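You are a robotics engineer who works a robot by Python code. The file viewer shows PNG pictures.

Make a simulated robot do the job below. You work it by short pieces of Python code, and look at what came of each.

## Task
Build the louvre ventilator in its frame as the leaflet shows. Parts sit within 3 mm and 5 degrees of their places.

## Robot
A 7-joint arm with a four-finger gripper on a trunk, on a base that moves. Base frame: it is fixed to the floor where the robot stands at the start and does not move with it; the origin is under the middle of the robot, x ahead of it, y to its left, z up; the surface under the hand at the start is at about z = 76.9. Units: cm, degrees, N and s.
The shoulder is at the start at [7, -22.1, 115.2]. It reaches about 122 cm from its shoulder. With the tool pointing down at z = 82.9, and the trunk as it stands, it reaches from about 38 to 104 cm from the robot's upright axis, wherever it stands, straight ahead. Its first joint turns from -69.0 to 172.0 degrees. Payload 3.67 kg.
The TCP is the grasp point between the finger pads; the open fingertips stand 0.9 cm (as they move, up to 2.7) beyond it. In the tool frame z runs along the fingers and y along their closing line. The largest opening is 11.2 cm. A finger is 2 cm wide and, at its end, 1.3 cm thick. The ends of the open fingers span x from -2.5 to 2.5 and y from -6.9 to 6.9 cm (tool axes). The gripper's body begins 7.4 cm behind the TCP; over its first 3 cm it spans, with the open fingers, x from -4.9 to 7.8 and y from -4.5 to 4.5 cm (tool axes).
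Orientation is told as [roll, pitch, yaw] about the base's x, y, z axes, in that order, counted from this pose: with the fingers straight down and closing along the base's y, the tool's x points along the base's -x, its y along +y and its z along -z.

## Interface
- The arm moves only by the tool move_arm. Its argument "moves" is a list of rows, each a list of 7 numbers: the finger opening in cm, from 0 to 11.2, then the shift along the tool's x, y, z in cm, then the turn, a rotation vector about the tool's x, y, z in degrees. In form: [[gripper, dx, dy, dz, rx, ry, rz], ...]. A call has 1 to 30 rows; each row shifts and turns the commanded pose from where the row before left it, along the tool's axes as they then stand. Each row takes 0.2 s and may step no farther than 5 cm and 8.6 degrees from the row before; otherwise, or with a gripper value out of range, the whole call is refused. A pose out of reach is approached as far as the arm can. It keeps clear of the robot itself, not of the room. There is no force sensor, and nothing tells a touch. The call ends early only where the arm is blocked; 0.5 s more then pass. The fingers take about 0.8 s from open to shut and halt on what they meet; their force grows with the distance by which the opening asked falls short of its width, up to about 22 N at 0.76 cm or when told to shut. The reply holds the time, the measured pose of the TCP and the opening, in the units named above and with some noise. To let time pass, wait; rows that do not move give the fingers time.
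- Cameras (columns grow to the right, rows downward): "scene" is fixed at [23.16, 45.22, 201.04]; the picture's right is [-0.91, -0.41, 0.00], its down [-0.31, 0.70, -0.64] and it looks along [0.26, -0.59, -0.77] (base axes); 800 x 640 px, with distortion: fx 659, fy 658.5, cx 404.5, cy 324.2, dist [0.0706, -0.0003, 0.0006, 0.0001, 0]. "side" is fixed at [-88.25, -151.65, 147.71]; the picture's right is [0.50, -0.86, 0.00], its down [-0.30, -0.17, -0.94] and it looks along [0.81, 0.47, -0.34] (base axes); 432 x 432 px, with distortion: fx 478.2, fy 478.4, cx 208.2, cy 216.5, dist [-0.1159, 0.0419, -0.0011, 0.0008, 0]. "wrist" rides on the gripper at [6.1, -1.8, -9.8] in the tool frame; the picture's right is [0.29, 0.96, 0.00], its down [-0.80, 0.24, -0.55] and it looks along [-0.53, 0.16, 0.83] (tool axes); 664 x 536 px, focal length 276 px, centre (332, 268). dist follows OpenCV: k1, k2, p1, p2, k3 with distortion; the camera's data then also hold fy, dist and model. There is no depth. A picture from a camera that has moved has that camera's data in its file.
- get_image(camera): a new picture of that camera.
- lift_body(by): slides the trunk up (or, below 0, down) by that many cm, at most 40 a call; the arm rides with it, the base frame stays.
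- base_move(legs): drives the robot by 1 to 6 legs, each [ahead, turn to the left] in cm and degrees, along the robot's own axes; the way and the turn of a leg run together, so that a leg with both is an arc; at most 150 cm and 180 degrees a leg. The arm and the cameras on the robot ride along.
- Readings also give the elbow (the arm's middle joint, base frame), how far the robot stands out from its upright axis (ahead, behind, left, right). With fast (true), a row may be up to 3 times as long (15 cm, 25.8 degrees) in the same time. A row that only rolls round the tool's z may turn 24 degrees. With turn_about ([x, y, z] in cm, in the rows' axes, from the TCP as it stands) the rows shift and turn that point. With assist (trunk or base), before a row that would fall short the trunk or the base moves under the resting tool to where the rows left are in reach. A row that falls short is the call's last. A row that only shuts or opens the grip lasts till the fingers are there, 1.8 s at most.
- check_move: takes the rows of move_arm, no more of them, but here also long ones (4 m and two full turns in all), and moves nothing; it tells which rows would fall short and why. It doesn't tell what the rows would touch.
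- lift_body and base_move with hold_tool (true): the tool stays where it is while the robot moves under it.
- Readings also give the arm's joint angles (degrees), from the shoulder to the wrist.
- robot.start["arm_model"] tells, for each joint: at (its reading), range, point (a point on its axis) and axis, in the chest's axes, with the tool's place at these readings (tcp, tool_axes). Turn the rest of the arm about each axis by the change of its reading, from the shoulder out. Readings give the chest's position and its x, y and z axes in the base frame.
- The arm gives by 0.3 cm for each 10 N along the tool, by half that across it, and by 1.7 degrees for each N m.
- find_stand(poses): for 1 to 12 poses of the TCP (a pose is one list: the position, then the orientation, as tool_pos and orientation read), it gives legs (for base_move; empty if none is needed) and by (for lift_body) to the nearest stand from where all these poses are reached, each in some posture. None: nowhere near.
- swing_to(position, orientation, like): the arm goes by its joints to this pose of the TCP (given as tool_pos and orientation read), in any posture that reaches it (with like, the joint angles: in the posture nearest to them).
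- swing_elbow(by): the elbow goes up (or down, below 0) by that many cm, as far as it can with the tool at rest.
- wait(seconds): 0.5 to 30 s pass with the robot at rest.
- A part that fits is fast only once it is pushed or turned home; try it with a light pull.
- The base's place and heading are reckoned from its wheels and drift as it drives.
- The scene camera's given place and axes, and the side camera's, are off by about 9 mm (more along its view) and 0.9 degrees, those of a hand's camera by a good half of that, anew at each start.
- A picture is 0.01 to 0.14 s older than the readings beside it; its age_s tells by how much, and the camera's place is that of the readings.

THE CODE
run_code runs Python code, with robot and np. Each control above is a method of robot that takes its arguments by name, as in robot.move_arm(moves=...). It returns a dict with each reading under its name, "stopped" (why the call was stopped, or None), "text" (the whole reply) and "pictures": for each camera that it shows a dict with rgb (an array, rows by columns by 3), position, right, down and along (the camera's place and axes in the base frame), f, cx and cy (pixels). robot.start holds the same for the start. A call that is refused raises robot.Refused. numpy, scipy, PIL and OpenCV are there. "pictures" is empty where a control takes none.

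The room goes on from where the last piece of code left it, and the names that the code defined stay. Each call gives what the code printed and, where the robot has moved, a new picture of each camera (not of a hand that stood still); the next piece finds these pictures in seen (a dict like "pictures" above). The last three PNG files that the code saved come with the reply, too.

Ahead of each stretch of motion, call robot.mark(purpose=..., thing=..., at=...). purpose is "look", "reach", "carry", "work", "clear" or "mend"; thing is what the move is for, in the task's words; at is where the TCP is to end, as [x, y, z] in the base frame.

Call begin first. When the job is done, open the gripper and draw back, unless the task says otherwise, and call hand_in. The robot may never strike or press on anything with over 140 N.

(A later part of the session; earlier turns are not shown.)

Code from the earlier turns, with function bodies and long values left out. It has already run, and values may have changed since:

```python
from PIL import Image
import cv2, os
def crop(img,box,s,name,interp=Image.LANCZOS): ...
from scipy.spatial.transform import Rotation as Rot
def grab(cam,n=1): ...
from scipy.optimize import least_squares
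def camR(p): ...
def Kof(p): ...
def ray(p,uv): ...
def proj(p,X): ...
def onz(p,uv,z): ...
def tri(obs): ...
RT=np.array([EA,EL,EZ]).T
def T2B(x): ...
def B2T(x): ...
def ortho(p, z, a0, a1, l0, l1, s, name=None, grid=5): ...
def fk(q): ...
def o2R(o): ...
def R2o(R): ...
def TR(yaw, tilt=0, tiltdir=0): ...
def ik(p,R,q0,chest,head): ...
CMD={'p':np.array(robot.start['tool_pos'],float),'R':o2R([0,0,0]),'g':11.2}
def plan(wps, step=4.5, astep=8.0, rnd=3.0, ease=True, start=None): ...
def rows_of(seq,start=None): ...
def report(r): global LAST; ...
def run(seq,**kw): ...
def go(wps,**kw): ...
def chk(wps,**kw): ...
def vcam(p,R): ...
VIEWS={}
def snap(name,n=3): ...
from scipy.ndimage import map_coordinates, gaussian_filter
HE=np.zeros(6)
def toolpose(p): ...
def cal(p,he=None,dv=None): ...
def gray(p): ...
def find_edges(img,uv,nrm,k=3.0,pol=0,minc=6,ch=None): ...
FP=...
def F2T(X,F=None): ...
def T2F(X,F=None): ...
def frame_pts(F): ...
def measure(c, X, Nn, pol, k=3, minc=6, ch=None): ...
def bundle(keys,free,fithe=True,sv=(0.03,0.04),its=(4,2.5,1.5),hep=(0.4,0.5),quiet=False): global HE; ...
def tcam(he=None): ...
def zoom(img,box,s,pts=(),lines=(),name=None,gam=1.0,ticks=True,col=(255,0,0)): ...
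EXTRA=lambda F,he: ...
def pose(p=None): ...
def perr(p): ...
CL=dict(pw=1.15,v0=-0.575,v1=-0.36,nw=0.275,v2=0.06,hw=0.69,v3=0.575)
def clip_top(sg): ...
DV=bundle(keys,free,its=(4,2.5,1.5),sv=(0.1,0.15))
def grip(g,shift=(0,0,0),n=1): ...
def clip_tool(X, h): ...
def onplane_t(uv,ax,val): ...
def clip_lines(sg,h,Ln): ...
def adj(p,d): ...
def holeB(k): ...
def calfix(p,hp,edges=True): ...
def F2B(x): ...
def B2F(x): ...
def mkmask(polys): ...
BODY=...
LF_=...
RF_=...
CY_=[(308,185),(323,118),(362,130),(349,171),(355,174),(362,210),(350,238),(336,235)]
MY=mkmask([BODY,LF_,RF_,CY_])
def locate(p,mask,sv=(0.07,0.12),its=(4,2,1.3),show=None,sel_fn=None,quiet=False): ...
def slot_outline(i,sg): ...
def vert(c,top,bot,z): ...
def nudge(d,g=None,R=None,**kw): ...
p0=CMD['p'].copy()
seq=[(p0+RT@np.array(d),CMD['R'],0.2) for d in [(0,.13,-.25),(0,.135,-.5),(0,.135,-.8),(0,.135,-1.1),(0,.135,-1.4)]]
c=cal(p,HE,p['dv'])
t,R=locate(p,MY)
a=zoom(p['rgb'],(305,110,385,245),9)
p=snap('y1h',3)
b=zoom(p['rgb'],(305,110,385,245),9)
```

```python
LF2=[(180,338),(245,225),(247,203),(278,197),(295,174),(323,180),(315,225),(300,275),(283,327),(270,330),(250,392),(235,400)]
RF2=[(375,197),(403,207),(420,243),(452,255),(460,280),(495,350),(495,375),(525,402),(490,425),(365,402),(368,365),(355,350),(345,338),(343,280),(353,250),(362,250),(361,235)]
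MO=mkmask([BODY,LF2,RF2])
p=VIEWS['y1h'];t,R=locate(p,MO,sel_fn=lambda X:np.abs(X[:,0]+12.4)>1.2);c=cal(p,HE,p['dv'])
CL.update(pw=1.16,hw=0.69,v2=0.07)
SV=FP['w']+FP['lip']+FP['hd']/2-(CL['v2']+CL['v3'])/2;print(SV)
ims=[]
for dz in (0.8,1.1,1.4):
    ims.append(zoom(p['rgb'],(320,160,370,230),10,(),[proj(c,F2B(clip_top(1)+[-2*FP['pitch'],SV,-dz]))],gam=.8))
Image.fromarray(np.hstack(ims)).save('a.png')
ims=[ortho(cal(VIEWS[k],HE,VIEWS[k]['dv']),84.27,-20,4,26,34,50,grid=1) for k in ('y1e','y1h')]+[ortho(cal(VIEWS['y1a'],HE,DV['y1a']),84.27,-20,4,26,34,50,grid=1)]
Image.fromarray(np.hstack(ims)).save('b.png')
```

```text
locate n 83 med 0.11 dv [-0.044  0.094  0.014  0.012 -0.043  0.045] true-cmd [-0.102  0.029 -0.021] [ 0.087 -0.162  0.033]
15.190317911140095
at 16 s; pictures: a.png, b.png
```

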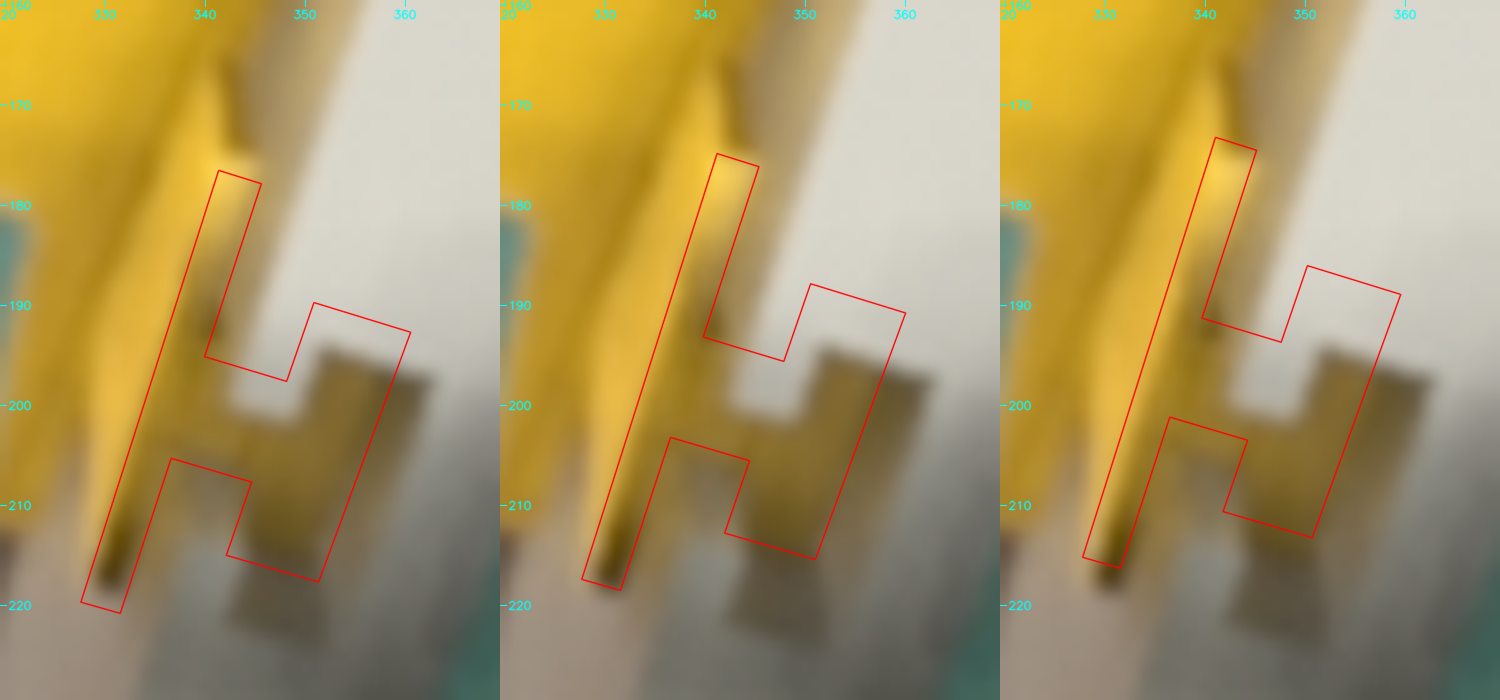

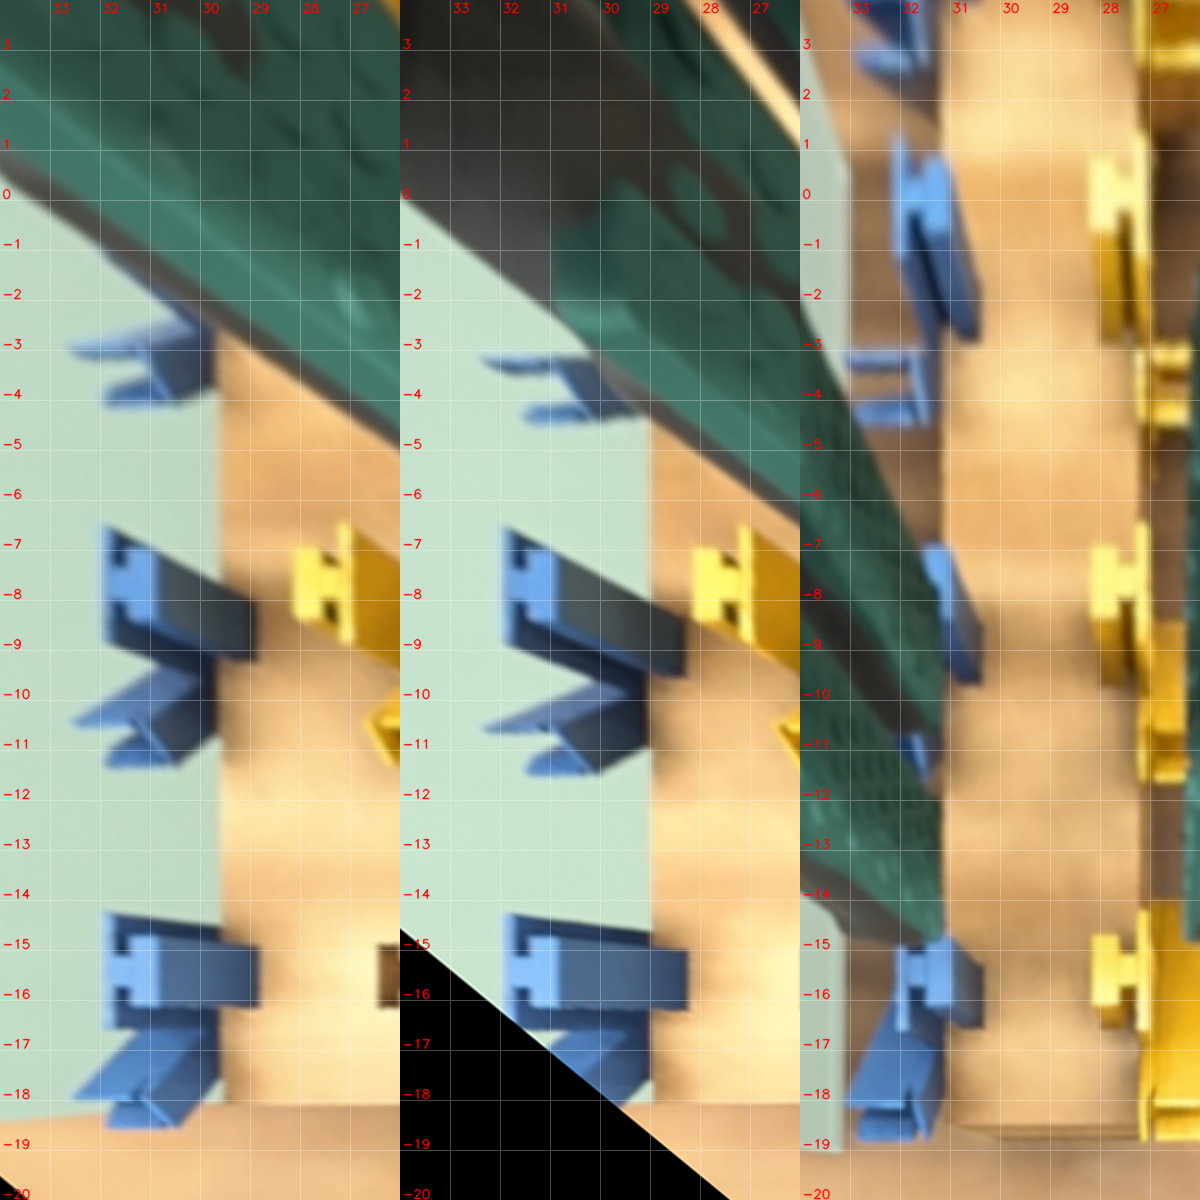

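```python
def reach_clip(a,l,thing,name,via=()):
    tgt=T2B([a+1.5,l,85.5]);Rg=TR(0.3)
    robot.mark(purpose='reach',thing=thing,at=tgt.tolist())
    up=CMD['p'].copy();up[2]=max(up[2],91.0)
    s1=plan([(up,CMD['R'],2.5,1.5)]+list(via)+[(tgt+[0,0,5.5],Rg,2.5,2.0),(tgt+[0,0,2.2],Rg,2.5)],step=4.3)
    s1+=[(tgt+[0,0,z],Rg,2.5) for z in (1.0,0.3,0)]
    run(s1)
    return snap(name,3)
p=reach_clip(-15.47,31.44,'blue clip','b1b')
tc=tcam()
h=np.array([1.5,0,1.23,0,0,0])
zoom(p['rgb'],(290,110,420,260),9,(),clip_lines(-1,h,2.37),name='a.png',gam=.7)
```

```text
t 17.9 T [-13.878  31.435  85.61 ] err [ 0.092 -0.005  0.11 ] rot [-0.001  0.1   -0.   ] g 2.52 q [142, -12, 4, 127, 27, -16, 4] chest 115.18
at 18 s; pictures: scene, wrist, side, a.png
```

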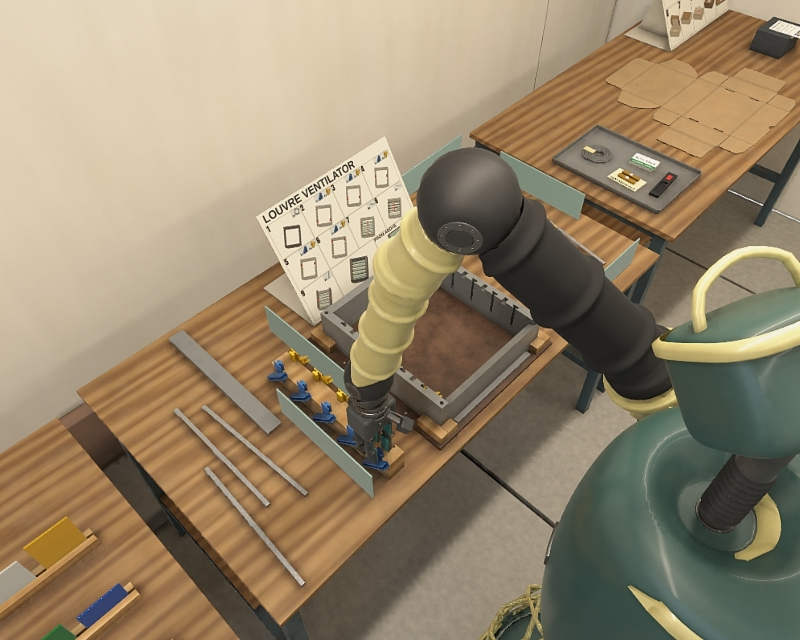

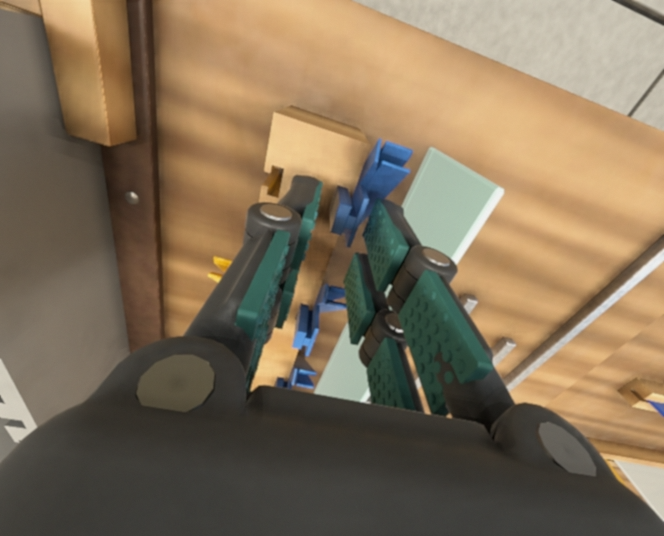

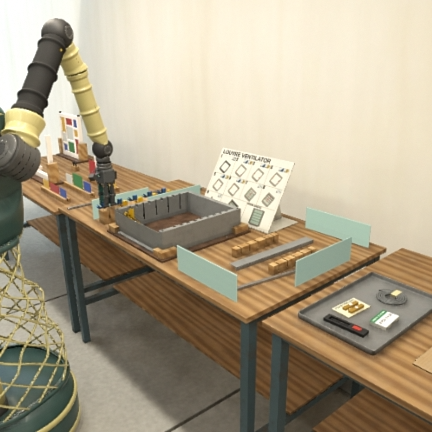

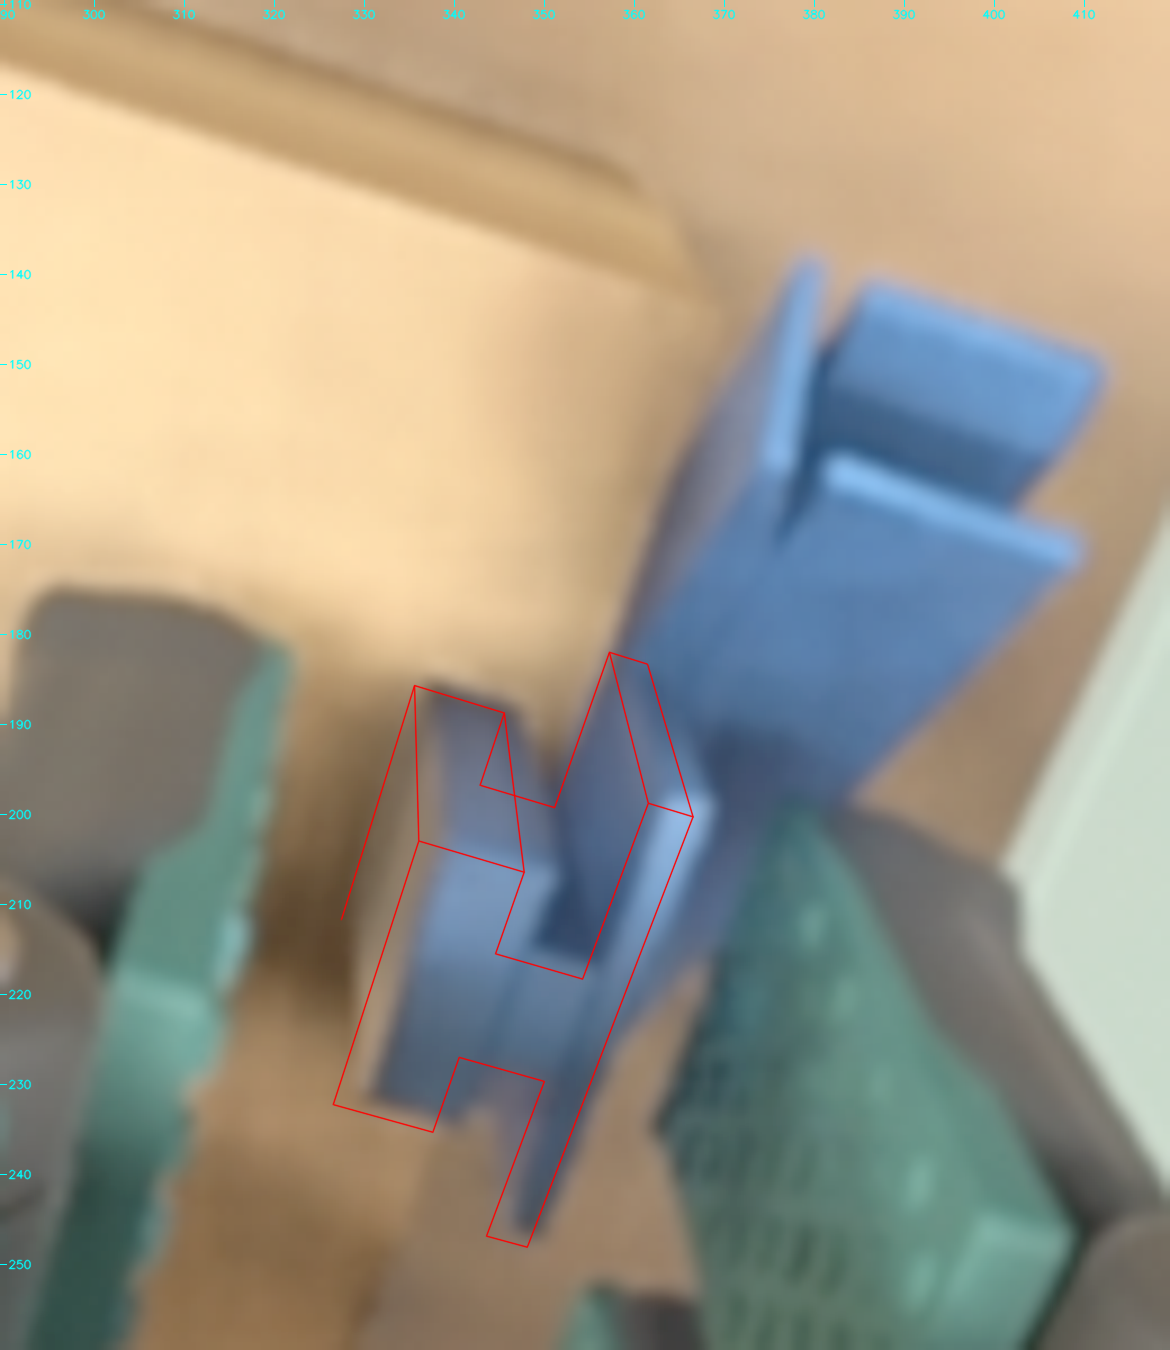

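```python
def carry_clip(i,sg,thing,name,hx=1.57,off=0.3):
    a1=i*FP['pitch']+hx;Rg=TR(FP['yaw'])
    robot.mark(purpose='carry',thing=thing,at=F2B([a1,sg*SV,3.0]).tolist())
    p0=CMD['p'].copy()
    s0=[(p0+[0,0,z],CMD['R'],0.2) for z in (0.7,2.2,4.2)]
    st=dict(p=s0[-1][0],R=CMD['R'],g=0.2)
    top=p0.copy();top[2]=95.7
    s1=plan([(top,CMD['R'],0.2,2.0),(F2B([a1,sg*(SV-off-.5),9.75]),Rg,0.2,0.7),(F2B([a1,sg*(SV-off),7.9]),Rg,0.2)],step=4.3,start=st)
    s1+=[(F2B([a1,sg*(SV-off),7.7]),Rg,0.2)]
    run(s0+s1)
    return snap(name,4)
r=grip(0.2,(0,0.1,0))
p=snap('b1c',2)
a=zoom(p['rgb'],(300,120,420,260),7,gam=.7)
assert 0.9<r['gripper_width']<1.4
p=carry_clip(-2,-1,'blue clip','b1e')
b=zoom(p['rgb'],(300,120,420,260),7,gam=.7)
Image.fromarray(np.hstack([a,b])).save('a.png')
```

```text
t 18.6 T [-14.007  31.612  85.52 ] err [-0.037  0.072  0.02 ] rot [-0.001  0.1   -0.   ] g 1.11 q [142, -12, 4, 127, 27, -16, 4] chest 115.18 
t 22.7 T [-10.479 -15.303  93.65 ] err [-0.048 -0.063  0.021] rot [-0.     0.1    0.053] g 1.11 q [158, 21, -41, 126, 0, -24, -25] chest 115.21
at 23 s; pictures: scene, wrist, side, a.png
```

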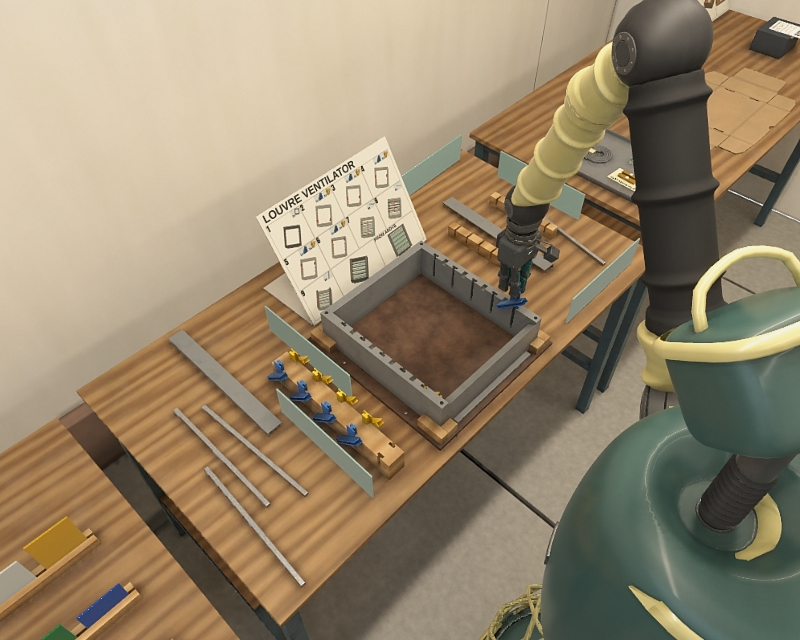

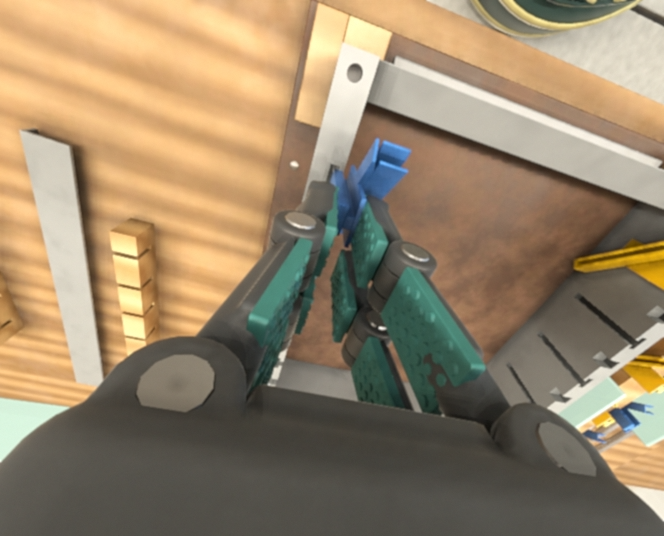

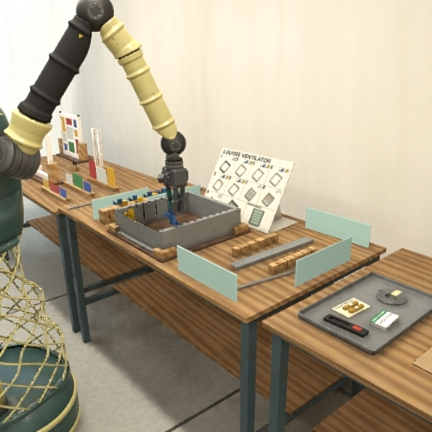

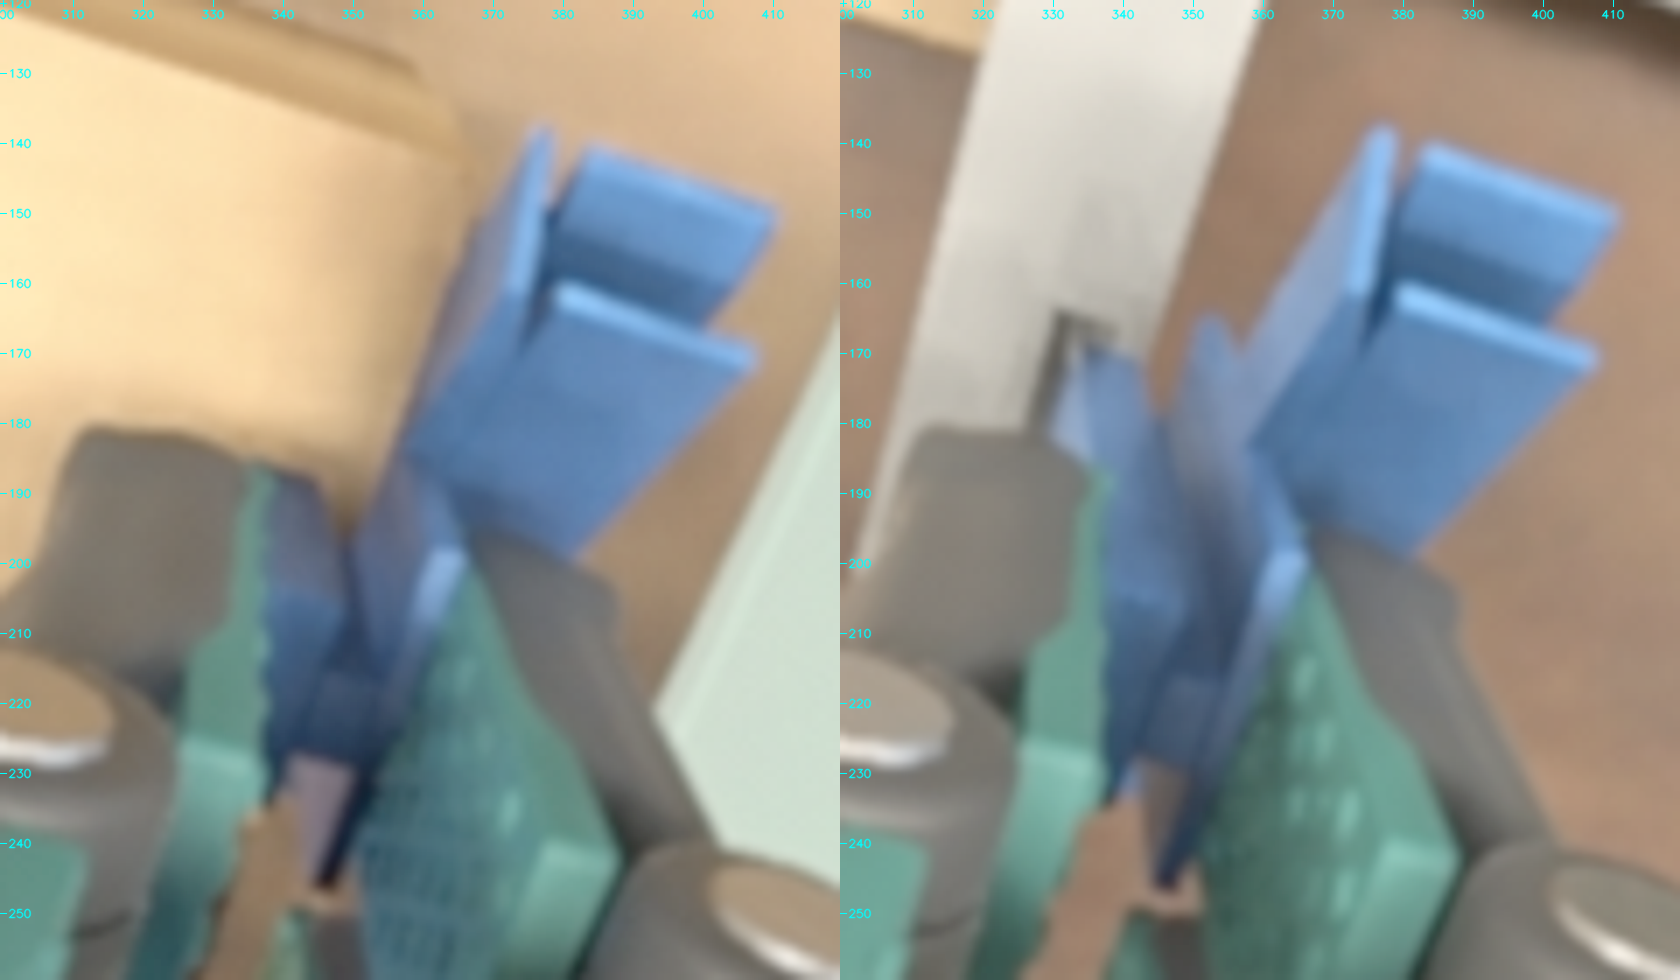

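```python
CB_=[(330,180),(334,168),(343,170),(351,164),(377,136),(412,149),(408,172),(382,200),(350,247),(336,235)]
MB=mkmask([BODY,LF_,RF_,CB_])
p=VIEWS['b1e'];t,R=locate(p,MB,sel_fn=lambda X:(X[:,1]<0)|(X[:,0]>-3));c=cal(p,HE,p['dv'])
h=np.array([1.56,0,1.3,0,0,0])
a=zoom(p['rgb'],(320,155,370,240),14,(),[proj(c,F2B(slot_outline(-2,-1)))]+clip_lines(-1,h,5.85),gam=.8)
b=zoom(p['rgb'],(320,155,370,240),14,gam=.8)
Image.fromarray(np.hstack([a,b])).save('a.png')
print(B2F(t))
zoom(p['rgb'],(250,20,664,430),3,p['used'],name='b.png')
```

```text
locate n 76 med 0.13 dv [ 0.019  0.078 -0.096  0.025  0.061  0.015] true-cmd [-0.053 -0.06   0.096] [ 0.007  0.042 -0.022]
[-10.846 -14.95    7.796]
at 23 s; pictures: a.png, b.png
```

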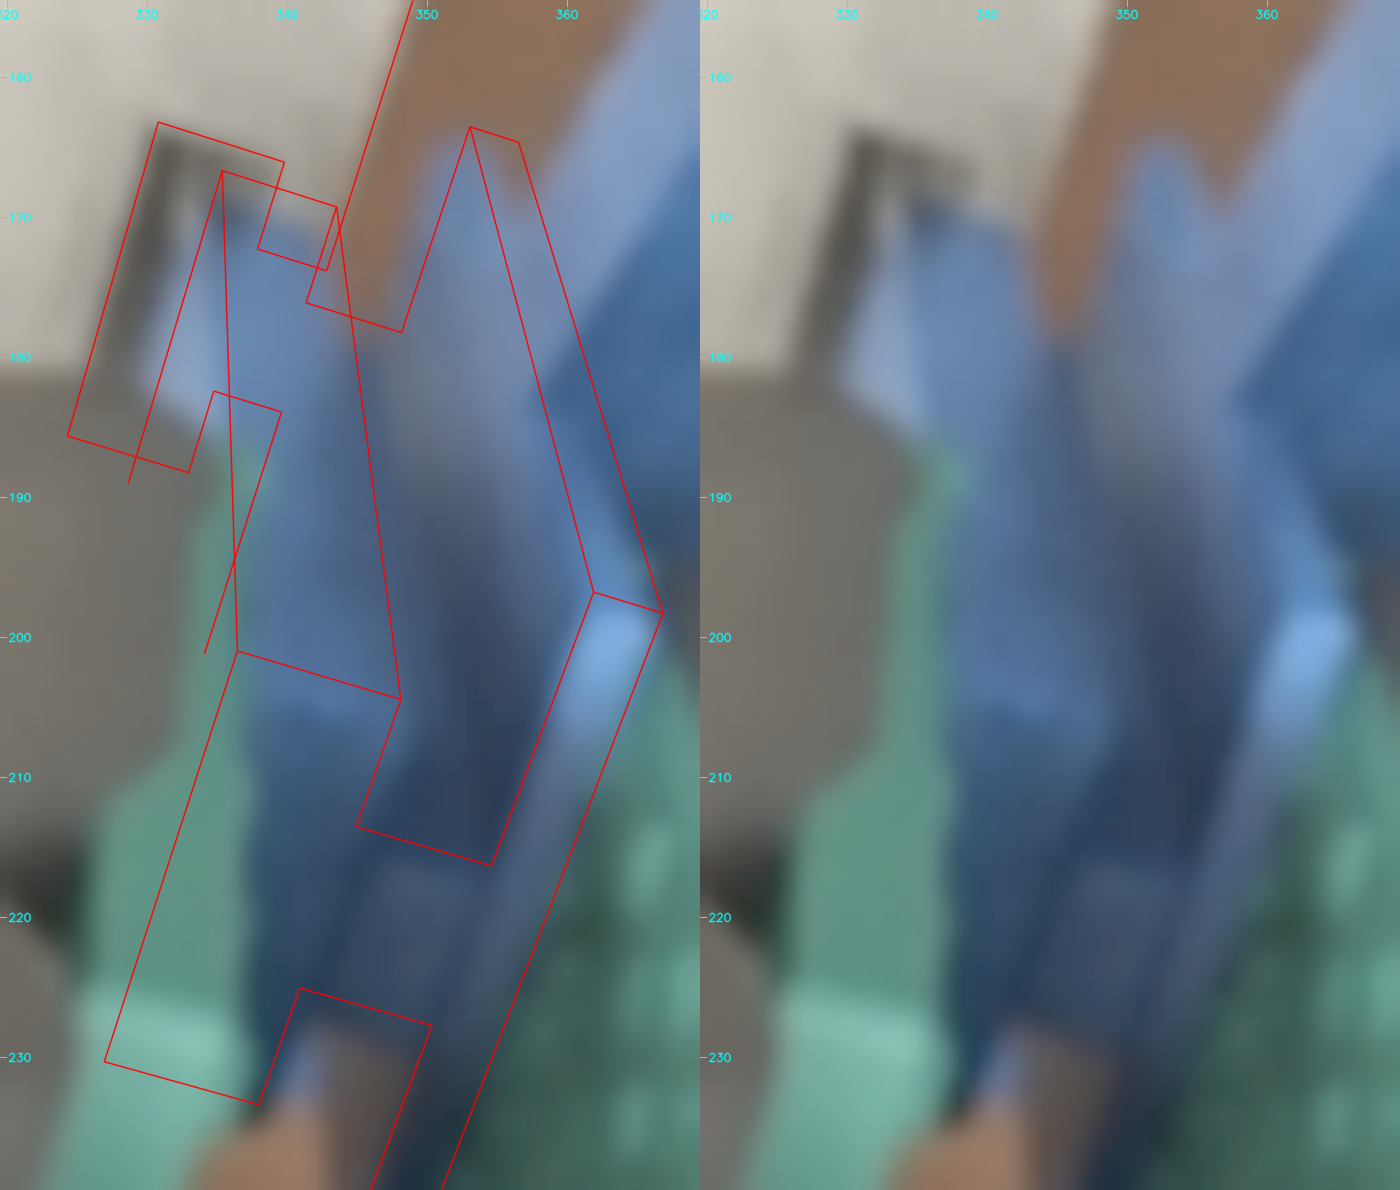

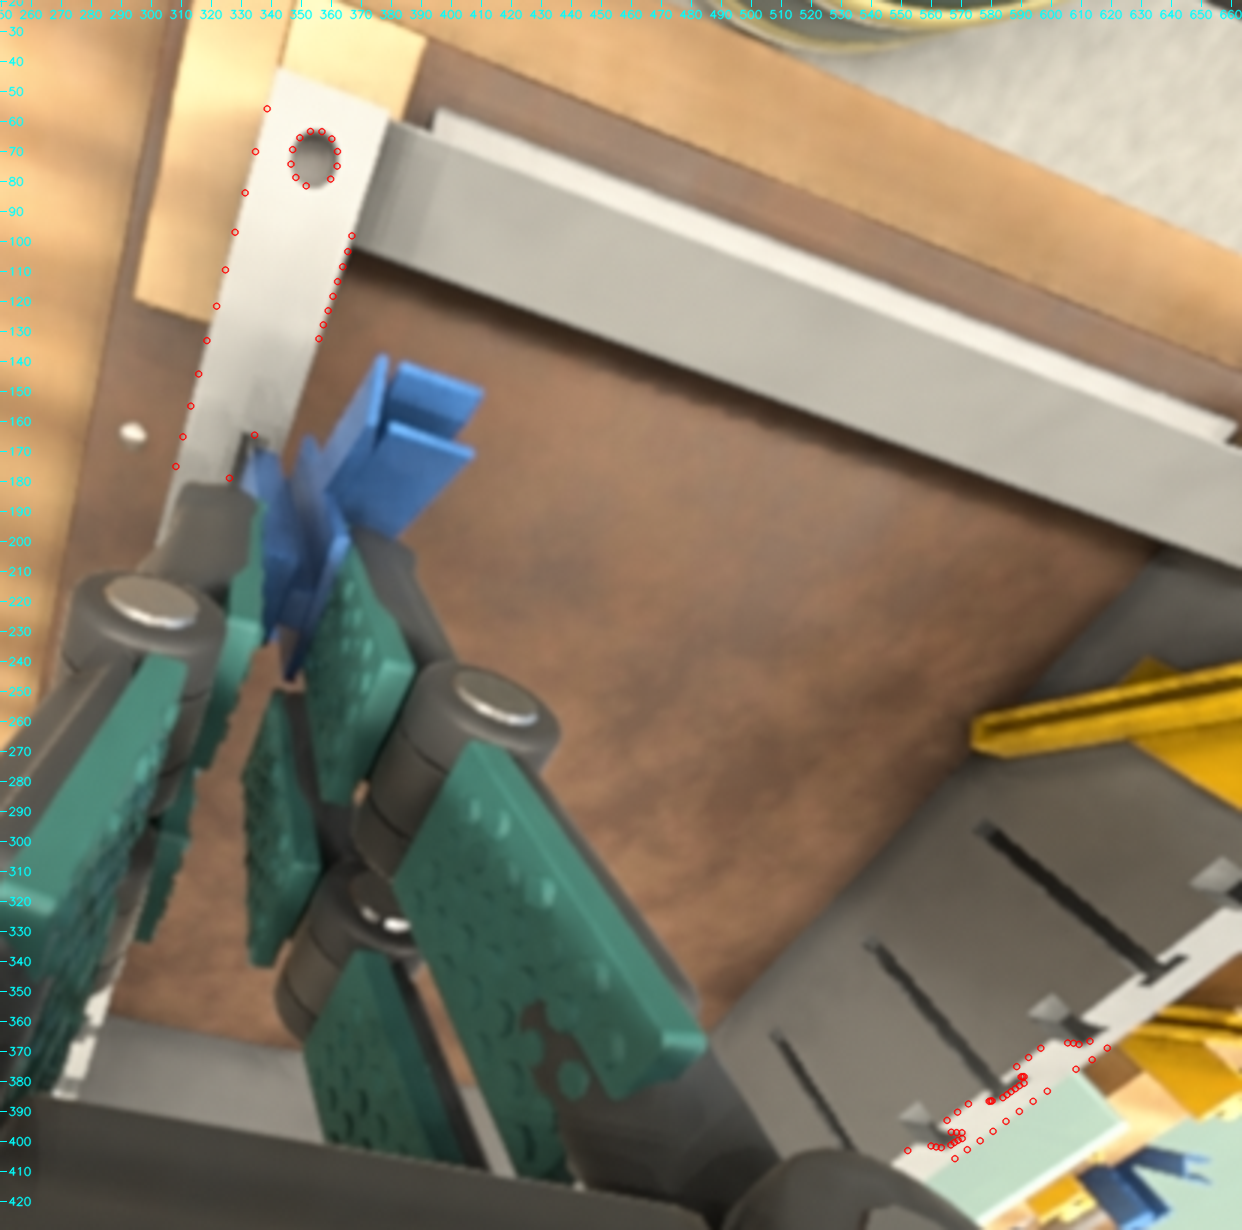

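```python
def foot_err(p,uv,i,sg,z=7.1):
    t,R=p['true'];f=B2F(t+onplane_t(uv,2,z)@R.T)
    da=(i*FP['pitch']-FP['hw']/2+0.035)-f[:,0].mean(); dl=sg*(FP['w']+FP['lip']+FP['hd']/2)-f[:,1].mean()
    print('foot',f.ravel(),'corr',round(da,3),round(dl,3));return da,dl,f[:,2].mean()
def enter(da,dl,hgt,depth=0.65):
    p0=CMD['p'].copy();tot=hgt+depth
    seq=[(p0+RT@np.array([da*k,dl*k,-z]),CMD['R'],0.2) for k,z in [(1,.1),(1,hgt*.45),(1,hgt*.85),(1,hgt+.2),(1,tot)]]
    return run(seq)
da,dl,hg=foot_err(p,[(334.2,168.3),(342.3,170.8)],-2,-1)
r=enter(da,dl,hg)
p=snap('b1f',3);t,R=locate(p,MB,sel_fn=lambda X:(X[:,1]<0)|(X[:,0]>-3));c=cal(p,HE,p['dv'])
foot_err(p,[(334.2,168.3),(342.3,170.8)],-2,-1)
a=zoom(p['rgb'],(320,130,415,250),8,(),[proj(c,F2B(slot_outline(-2,-1)))],gam=.8);b=zoom(VIEWS['b1e']['rgb'],(320,130,415,250),8,gam=.8)
Image.fromarray(np.hstack([a,b])).save('a.png')
```

```text
foot [-13.006 -15.566   0.697 -13.009 -15.067   0.697] corr -0.031 -0.196
t 24.0 T [-10.491 -15.531  92.29 ] err [-0.029 -0.095  0.008] rot [-0.199 -0.101  0.153] g 1.11 q [156, 22, -40, 126, 0, -22, -25] chest 115.01 
locate n 73 med 0.15 dv [ 0.008  0.258 -0.07   0.003 -0.081  0.102] true-cmd [-0.019 -0.02   0.033] [-0.188  0.101  0.025]
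foot [-13.01  -15.748  -0.709 -13.014 -15.249  -0.71 ] corr -0.026 -0.014
at 24 s; pictures: scene, wrist, side, a.png
```

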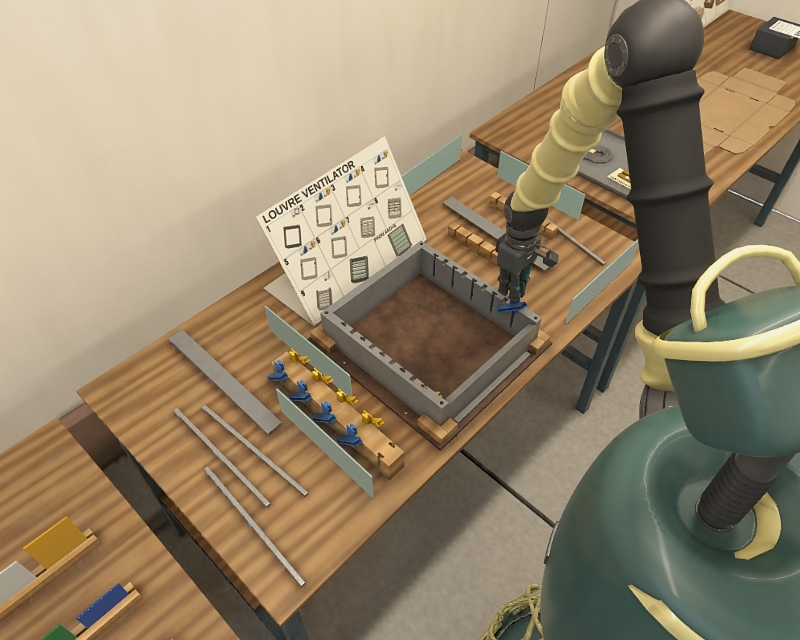

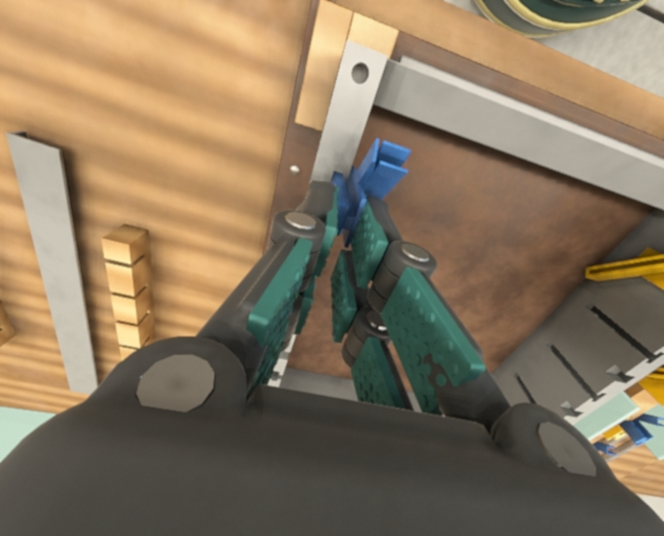

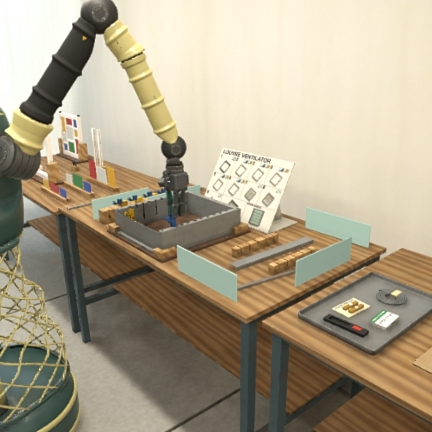

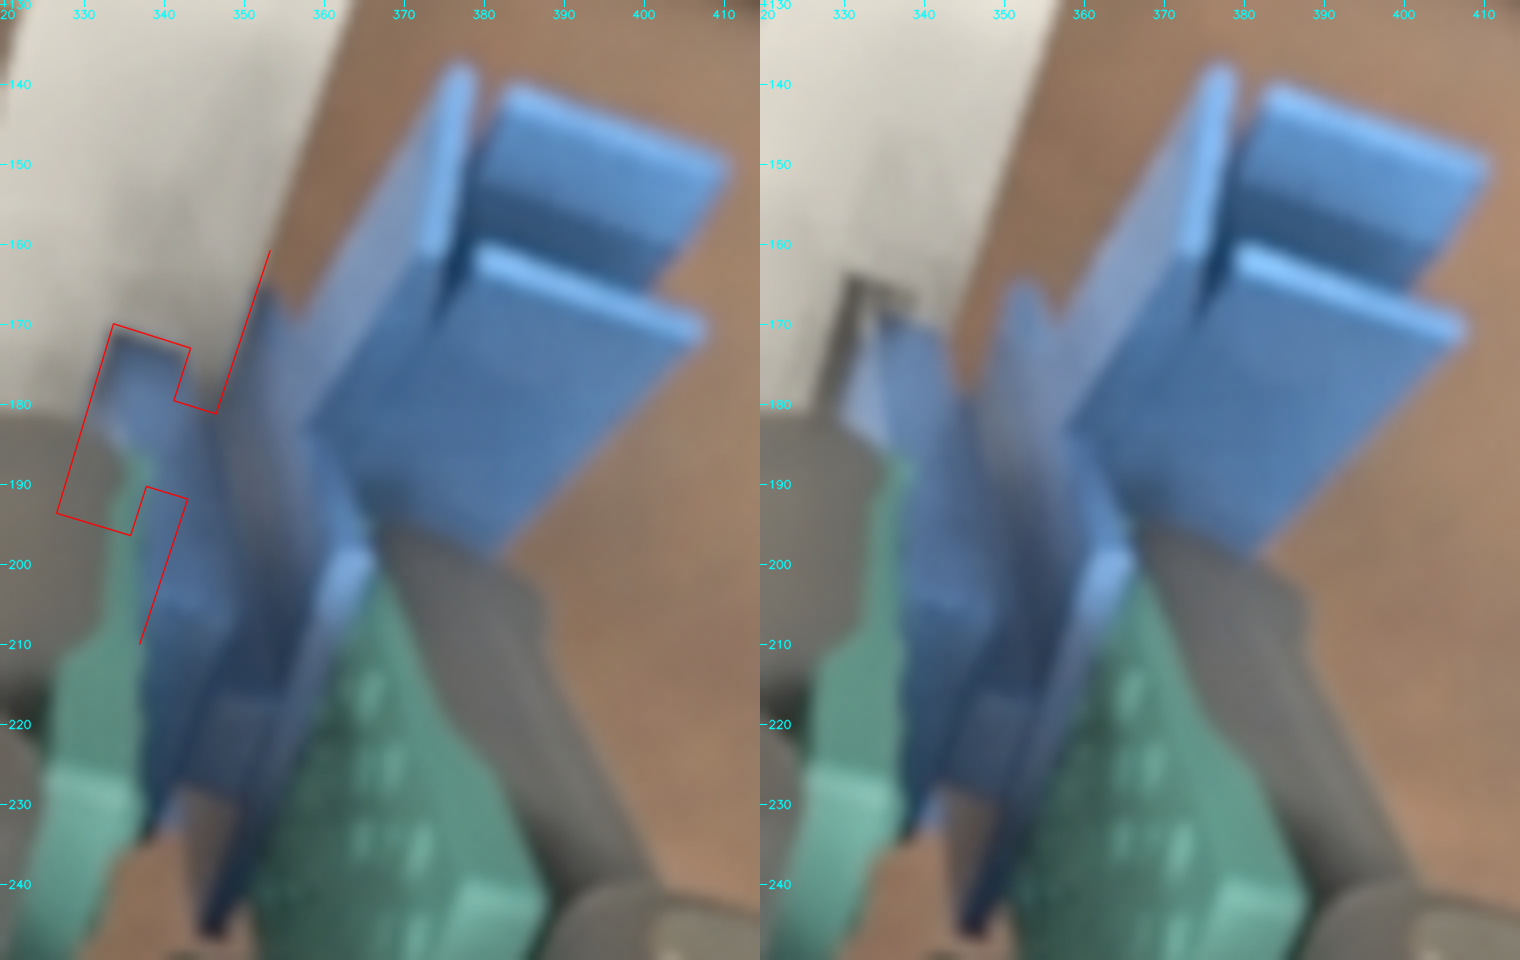

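```python
def seat(i,sg,thing,name):
    t,R=VIEWS[name+'f']['true'];dz=B2F(t)[2]-3.02
    p0=CMD['p'].copy();n=4
    run([(p0-[0,0,dz*k],CMD['R'],0.2) for k in (.22,.55,.85,1)])
    robot.mark(purpose='clear',thing=thing,at=CMD['p'].tolist())
    grip(2.5,n=1)
    p=snap(name+'h',3)
    t,R=locate(p,MO,sel_fn=lambda X:(np.abs(X[:,0]-i*FP['pitch'])>1.2)&((X[:,1]*sg>0)|(X[:,0]>i*FP['pitch']+9)));c=cal(p,HE,p['dv'])
    return zoom(p['rgb'],(310,120,400,240),7,(),[proj(c,F2B(clip_top(sg)+[i*FP['pitch'],sg*SV,-1.08]))],gam=.8)
def chroma(img,sg):
    f=img.astype(np.float32);return (f[...,0]-f[...,2])*sg/(f.sum(-1)+30)*300
def shift_to(ref,img,box,sg):
    x0,y0,x1,y1=box
    def feat(im):
        f=im.astype(np.float32)
        m=(f[...,1]-f[...,2])/(f.sum(-1)+30)*300 if sg>0 else (f[...,2]-f[...,0])/(f.sum(-1)+30)*300
        g=f.mean(-1);g=g/np.median(g[y0:y1,x0:x1])*40
        return cv2.resize(m+g*.7,None,fx=4,fy=4,interpolation=cv2.INTER_CUBIC)
    A=feat(ref)[y0*4:y1*4,x0*4:x1*4];B=feat(img)[y0*4-48:y1*4+48,x0*4-48:x1*4+48]
    r=cv2.matchTemplate(B,A,cv2.TM_CCOEFF_NORMED);j=np.unravel_index(r.argmax(),r.shape)
    return np.array([j[1]-48,j[0]-48])/4,r.max()
REFG={1:('y1b',(316,112,370,170),(345,140),0.10),-1:('b1b',(368,133,416,180),(390,158),0.11)}
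def grasp_err(p,sg):
    k,box,uv,y0=REFG[sg];d,sc=shift_to(VIEWS[k]['rgb'],p['rgb'],box,sg)
    e=onplane_t([np.array(uv)+d],2,1.7)[0]-onplane_t([uv],2,1.7)[0]
    print('shift px',d,round(sc,2),'dx',round(e[0],2),'y',round(e[1]+y0,2));return e[0],e[1]+y0,sc
a=seat(-2,-1,'blue clip','b1')
Image.fromarray(a).save('a.png')
p=reach_clip(-7.68,27.65,'yellow clip','y2b')
ge=grasp_err(p,1)
zoom(p['rgb'],(290,105,400,260),7,(),clip_lines(1,np.array([1.56+ge[0],ge[1],1.25,0,0,0]),2.37),name='b.png',gam=.8)
```

```text
t 25.2 T [-10.452 -15.581  88.85 ] err [ 0.011 -0.144 -0.067] rot [-0.2   -0.001  0.153] g 1.11 q [153, 24, -39, 126, 0, -19, -25] chest 115.01 
t 25.9 T [-10.419 -15.409  88.86 ] err [ 0.044  0.028 -0.057] rot [-0.201  0.199 -0.047] g 2.52 q [153, 24, -39, 126, 0, -19, -25] chest 115.01 
locate n 107 med 0.1 dv [-0.02   0.167  0.019  0.024  0.018  0.086] true-cmd [ 0.005  0.052 -0.026] [-0.154  0.241  0.112]
t 29.5 T [-6.199 27.792 85.54 ] err [-0.019  0.142  0.04 ] rot [-0.001  0.1   -0.   ] g 2.52 q [139, -8, -2, 120, 22, -20, 3] chest 115.06 
shift px [-2.25  4.25] 0.98 dx -0.17 y 0.07
at 29 s; pictures: scene, wrist, side, a.png, b.png
```

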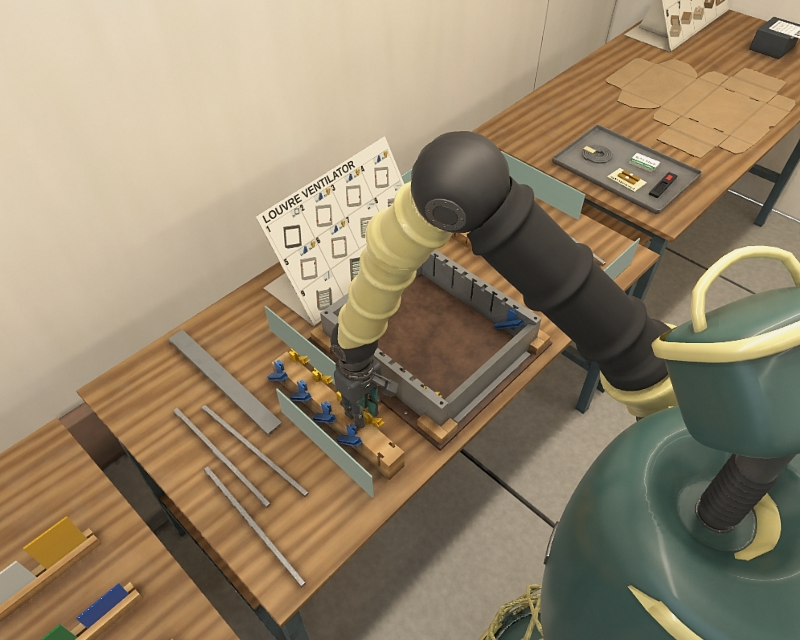

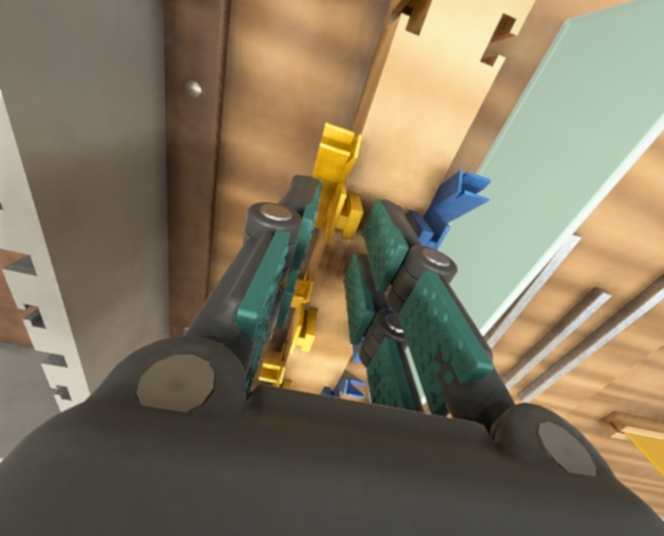

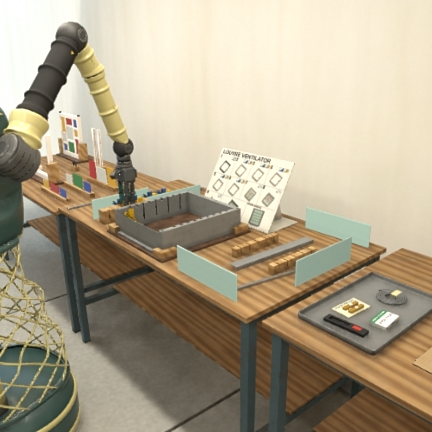

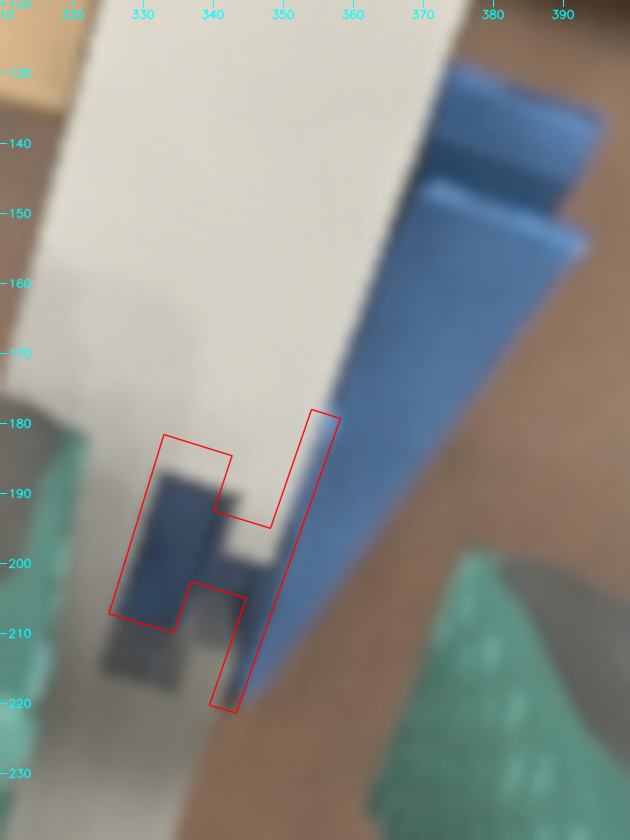

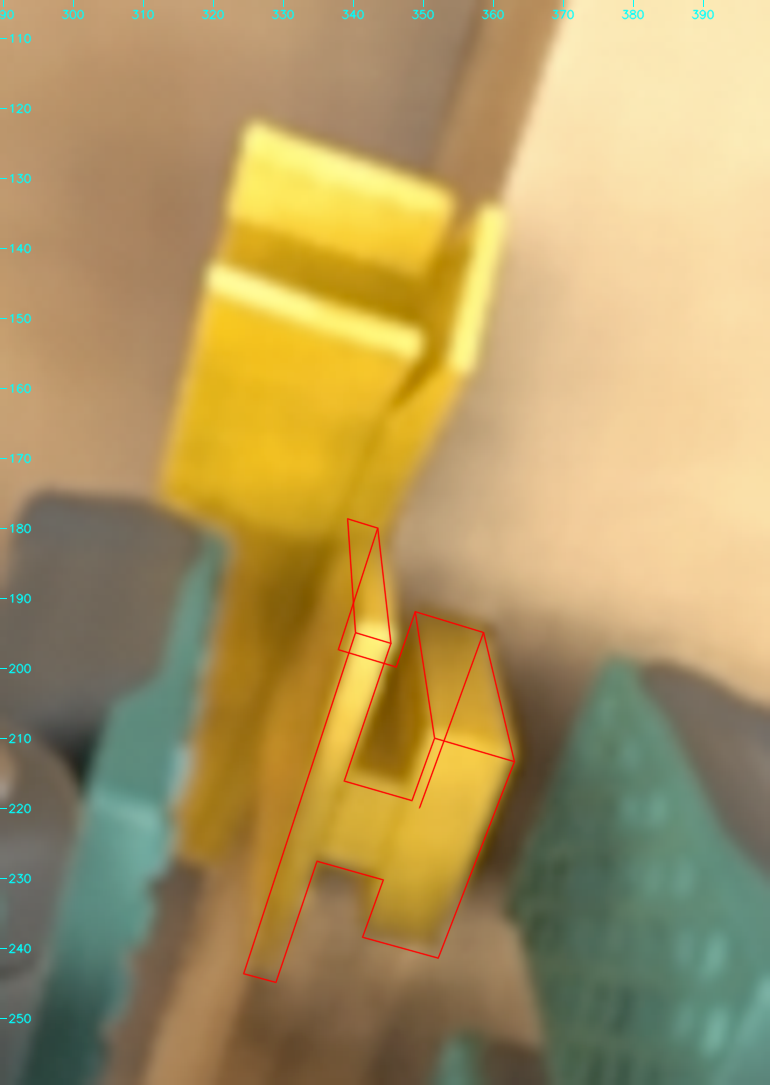

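```python
def edge1(ch,p0,d,k=6):
    d=np.array(d,float);d/=np.linalg.norm(d);s=np.arange(-k,k+.01,.1);tt=np.array([-d[1],d[0]])
    pr=np.mean([map_coordinates(ch,[p0[1]+d[1]*s+tt[1]*o,p0[0]+d[0]*s+tt[0]*o],order=1) for o in (-1,0,1)],0)
    g=pr[10:]-pr[:-10];sc=s[5:-5];j=g.argmax();w=np.clip(g-.6*g[j],0,None);w[np.abs(sc-sc[j])>2]=0
    return np.array(p0)+d*(w*sc).sum()/w.sum()
def foot_auto(p,sg):
    # shift of the foot in the picture against the first clip of that colour
    ref=VIEWS['y1e' if sg>0 else 'b1e']['rgb'];img=p['rgb']
    d0,sc=shift_to(ref,img,(316,114,366,165) if sg>0 else (372,135,412,178),sg)
    E={1:[((351,172.5),(-.28,.96)),((356,181),(-.98,.17))],-1:[((338.5,169.5),(-.28,.96)),((349.7,171),(.96,.28))]}[sg]
    A=[];b=[]
    for q,n in E:
        n=np.array(n);e0=edge1(chroma(ref,sg),q,n,3);e1=edge1(chroma(img,sg),np.array(q)+d0*.7,n,3);A.append(n);b.append((e1-e0)@n)
    d=np.linalg.solve(A,b);print('mouth shift',d0,round(sc,2),'foot shift',d)
    return np.array([(354.9,173.7),(347,171.5)] if sg>0 else [(334.2,168.3),(342.3,170.8)])+d
def selfn(i,sg): return lambda X:((X[:,1]*sg>0)&~((X[:,0]<i*FP['pitch']-1)&(np.abs(X[:,1])<FP['w']+.1)&(X[:,0]>-16)&(sg>0)))|((X[:,1]*sg<0)&(X[:,0]>i*FP['pitch']+9))
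def view_foot(p,i,sg,uv,name):
    c=cal(p,HE,p['dv'])
    a=zoom(p['rgb'],(322,152,372,222),12,uv,[proj(c,F2B(slot_outline(i,sg)))],gam=.8)
    b=zoom(p['rgb'],(270,0,438,236),840/236,p['used'],gam=.8)
    Image.fromarray(np.hstack([a[:839],b[:839]])).save(name)
def pick_carry(ge,i,sg,thing,name):
    r=grip(0.2,(-ge[0]*.8,ge[1]*.9,0))
    assert 0.9<r['gripper_width']<1.4
    p=carry_clip(i,sg,thing,name+'e',off=0.35 if sg>0 else 0.25)
    locate(p,MY if sg>0 else MB,sel_fn=selfn(i,sg))
    uv=foot_auto(p,sg);fe=foot_err(p,uv,i,sg,7.0 if sg>0 else 7.1);view_foot(p,i,sg,uv,'c.png')
    return uv,fe
uv,fe=pick_carry(ge,-1,1,'yellow clip','y2')
```

```text
t 30.2 T [-6.194 27.751 85.54 ] err [-0.147  0.043  0.04 ] rot [-0.001  0.1   -0.   ] g 1.13 q [139, -8, -2, 120, 22, -20, 3] chest 115.06 
t 32.8 T [-4.307 14.503 93.59 ] err [ 0.072 -0.013 -0.039] rot [-0.     0.1    0.053] g 1.13 q [148, 0, -13, 124, 15, -26, -5] chest 115.07 
locate n 91 med 0.14 dv [-0.025  0.003 -0.084  0.037 -0.02   0.149] true-cmd [-0.123 -0.076 -0.093] [-0.066  0.14   0.129]
mouth shift [-0.75  3.75] 0.91 foot shift [-0.24   0.632]
foot [-6.954 15.384  0.612 -6.936 14.898  0.612] corr 0.088 0.372
at 33 s; pictures: scene, wrist, side, c.png
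```

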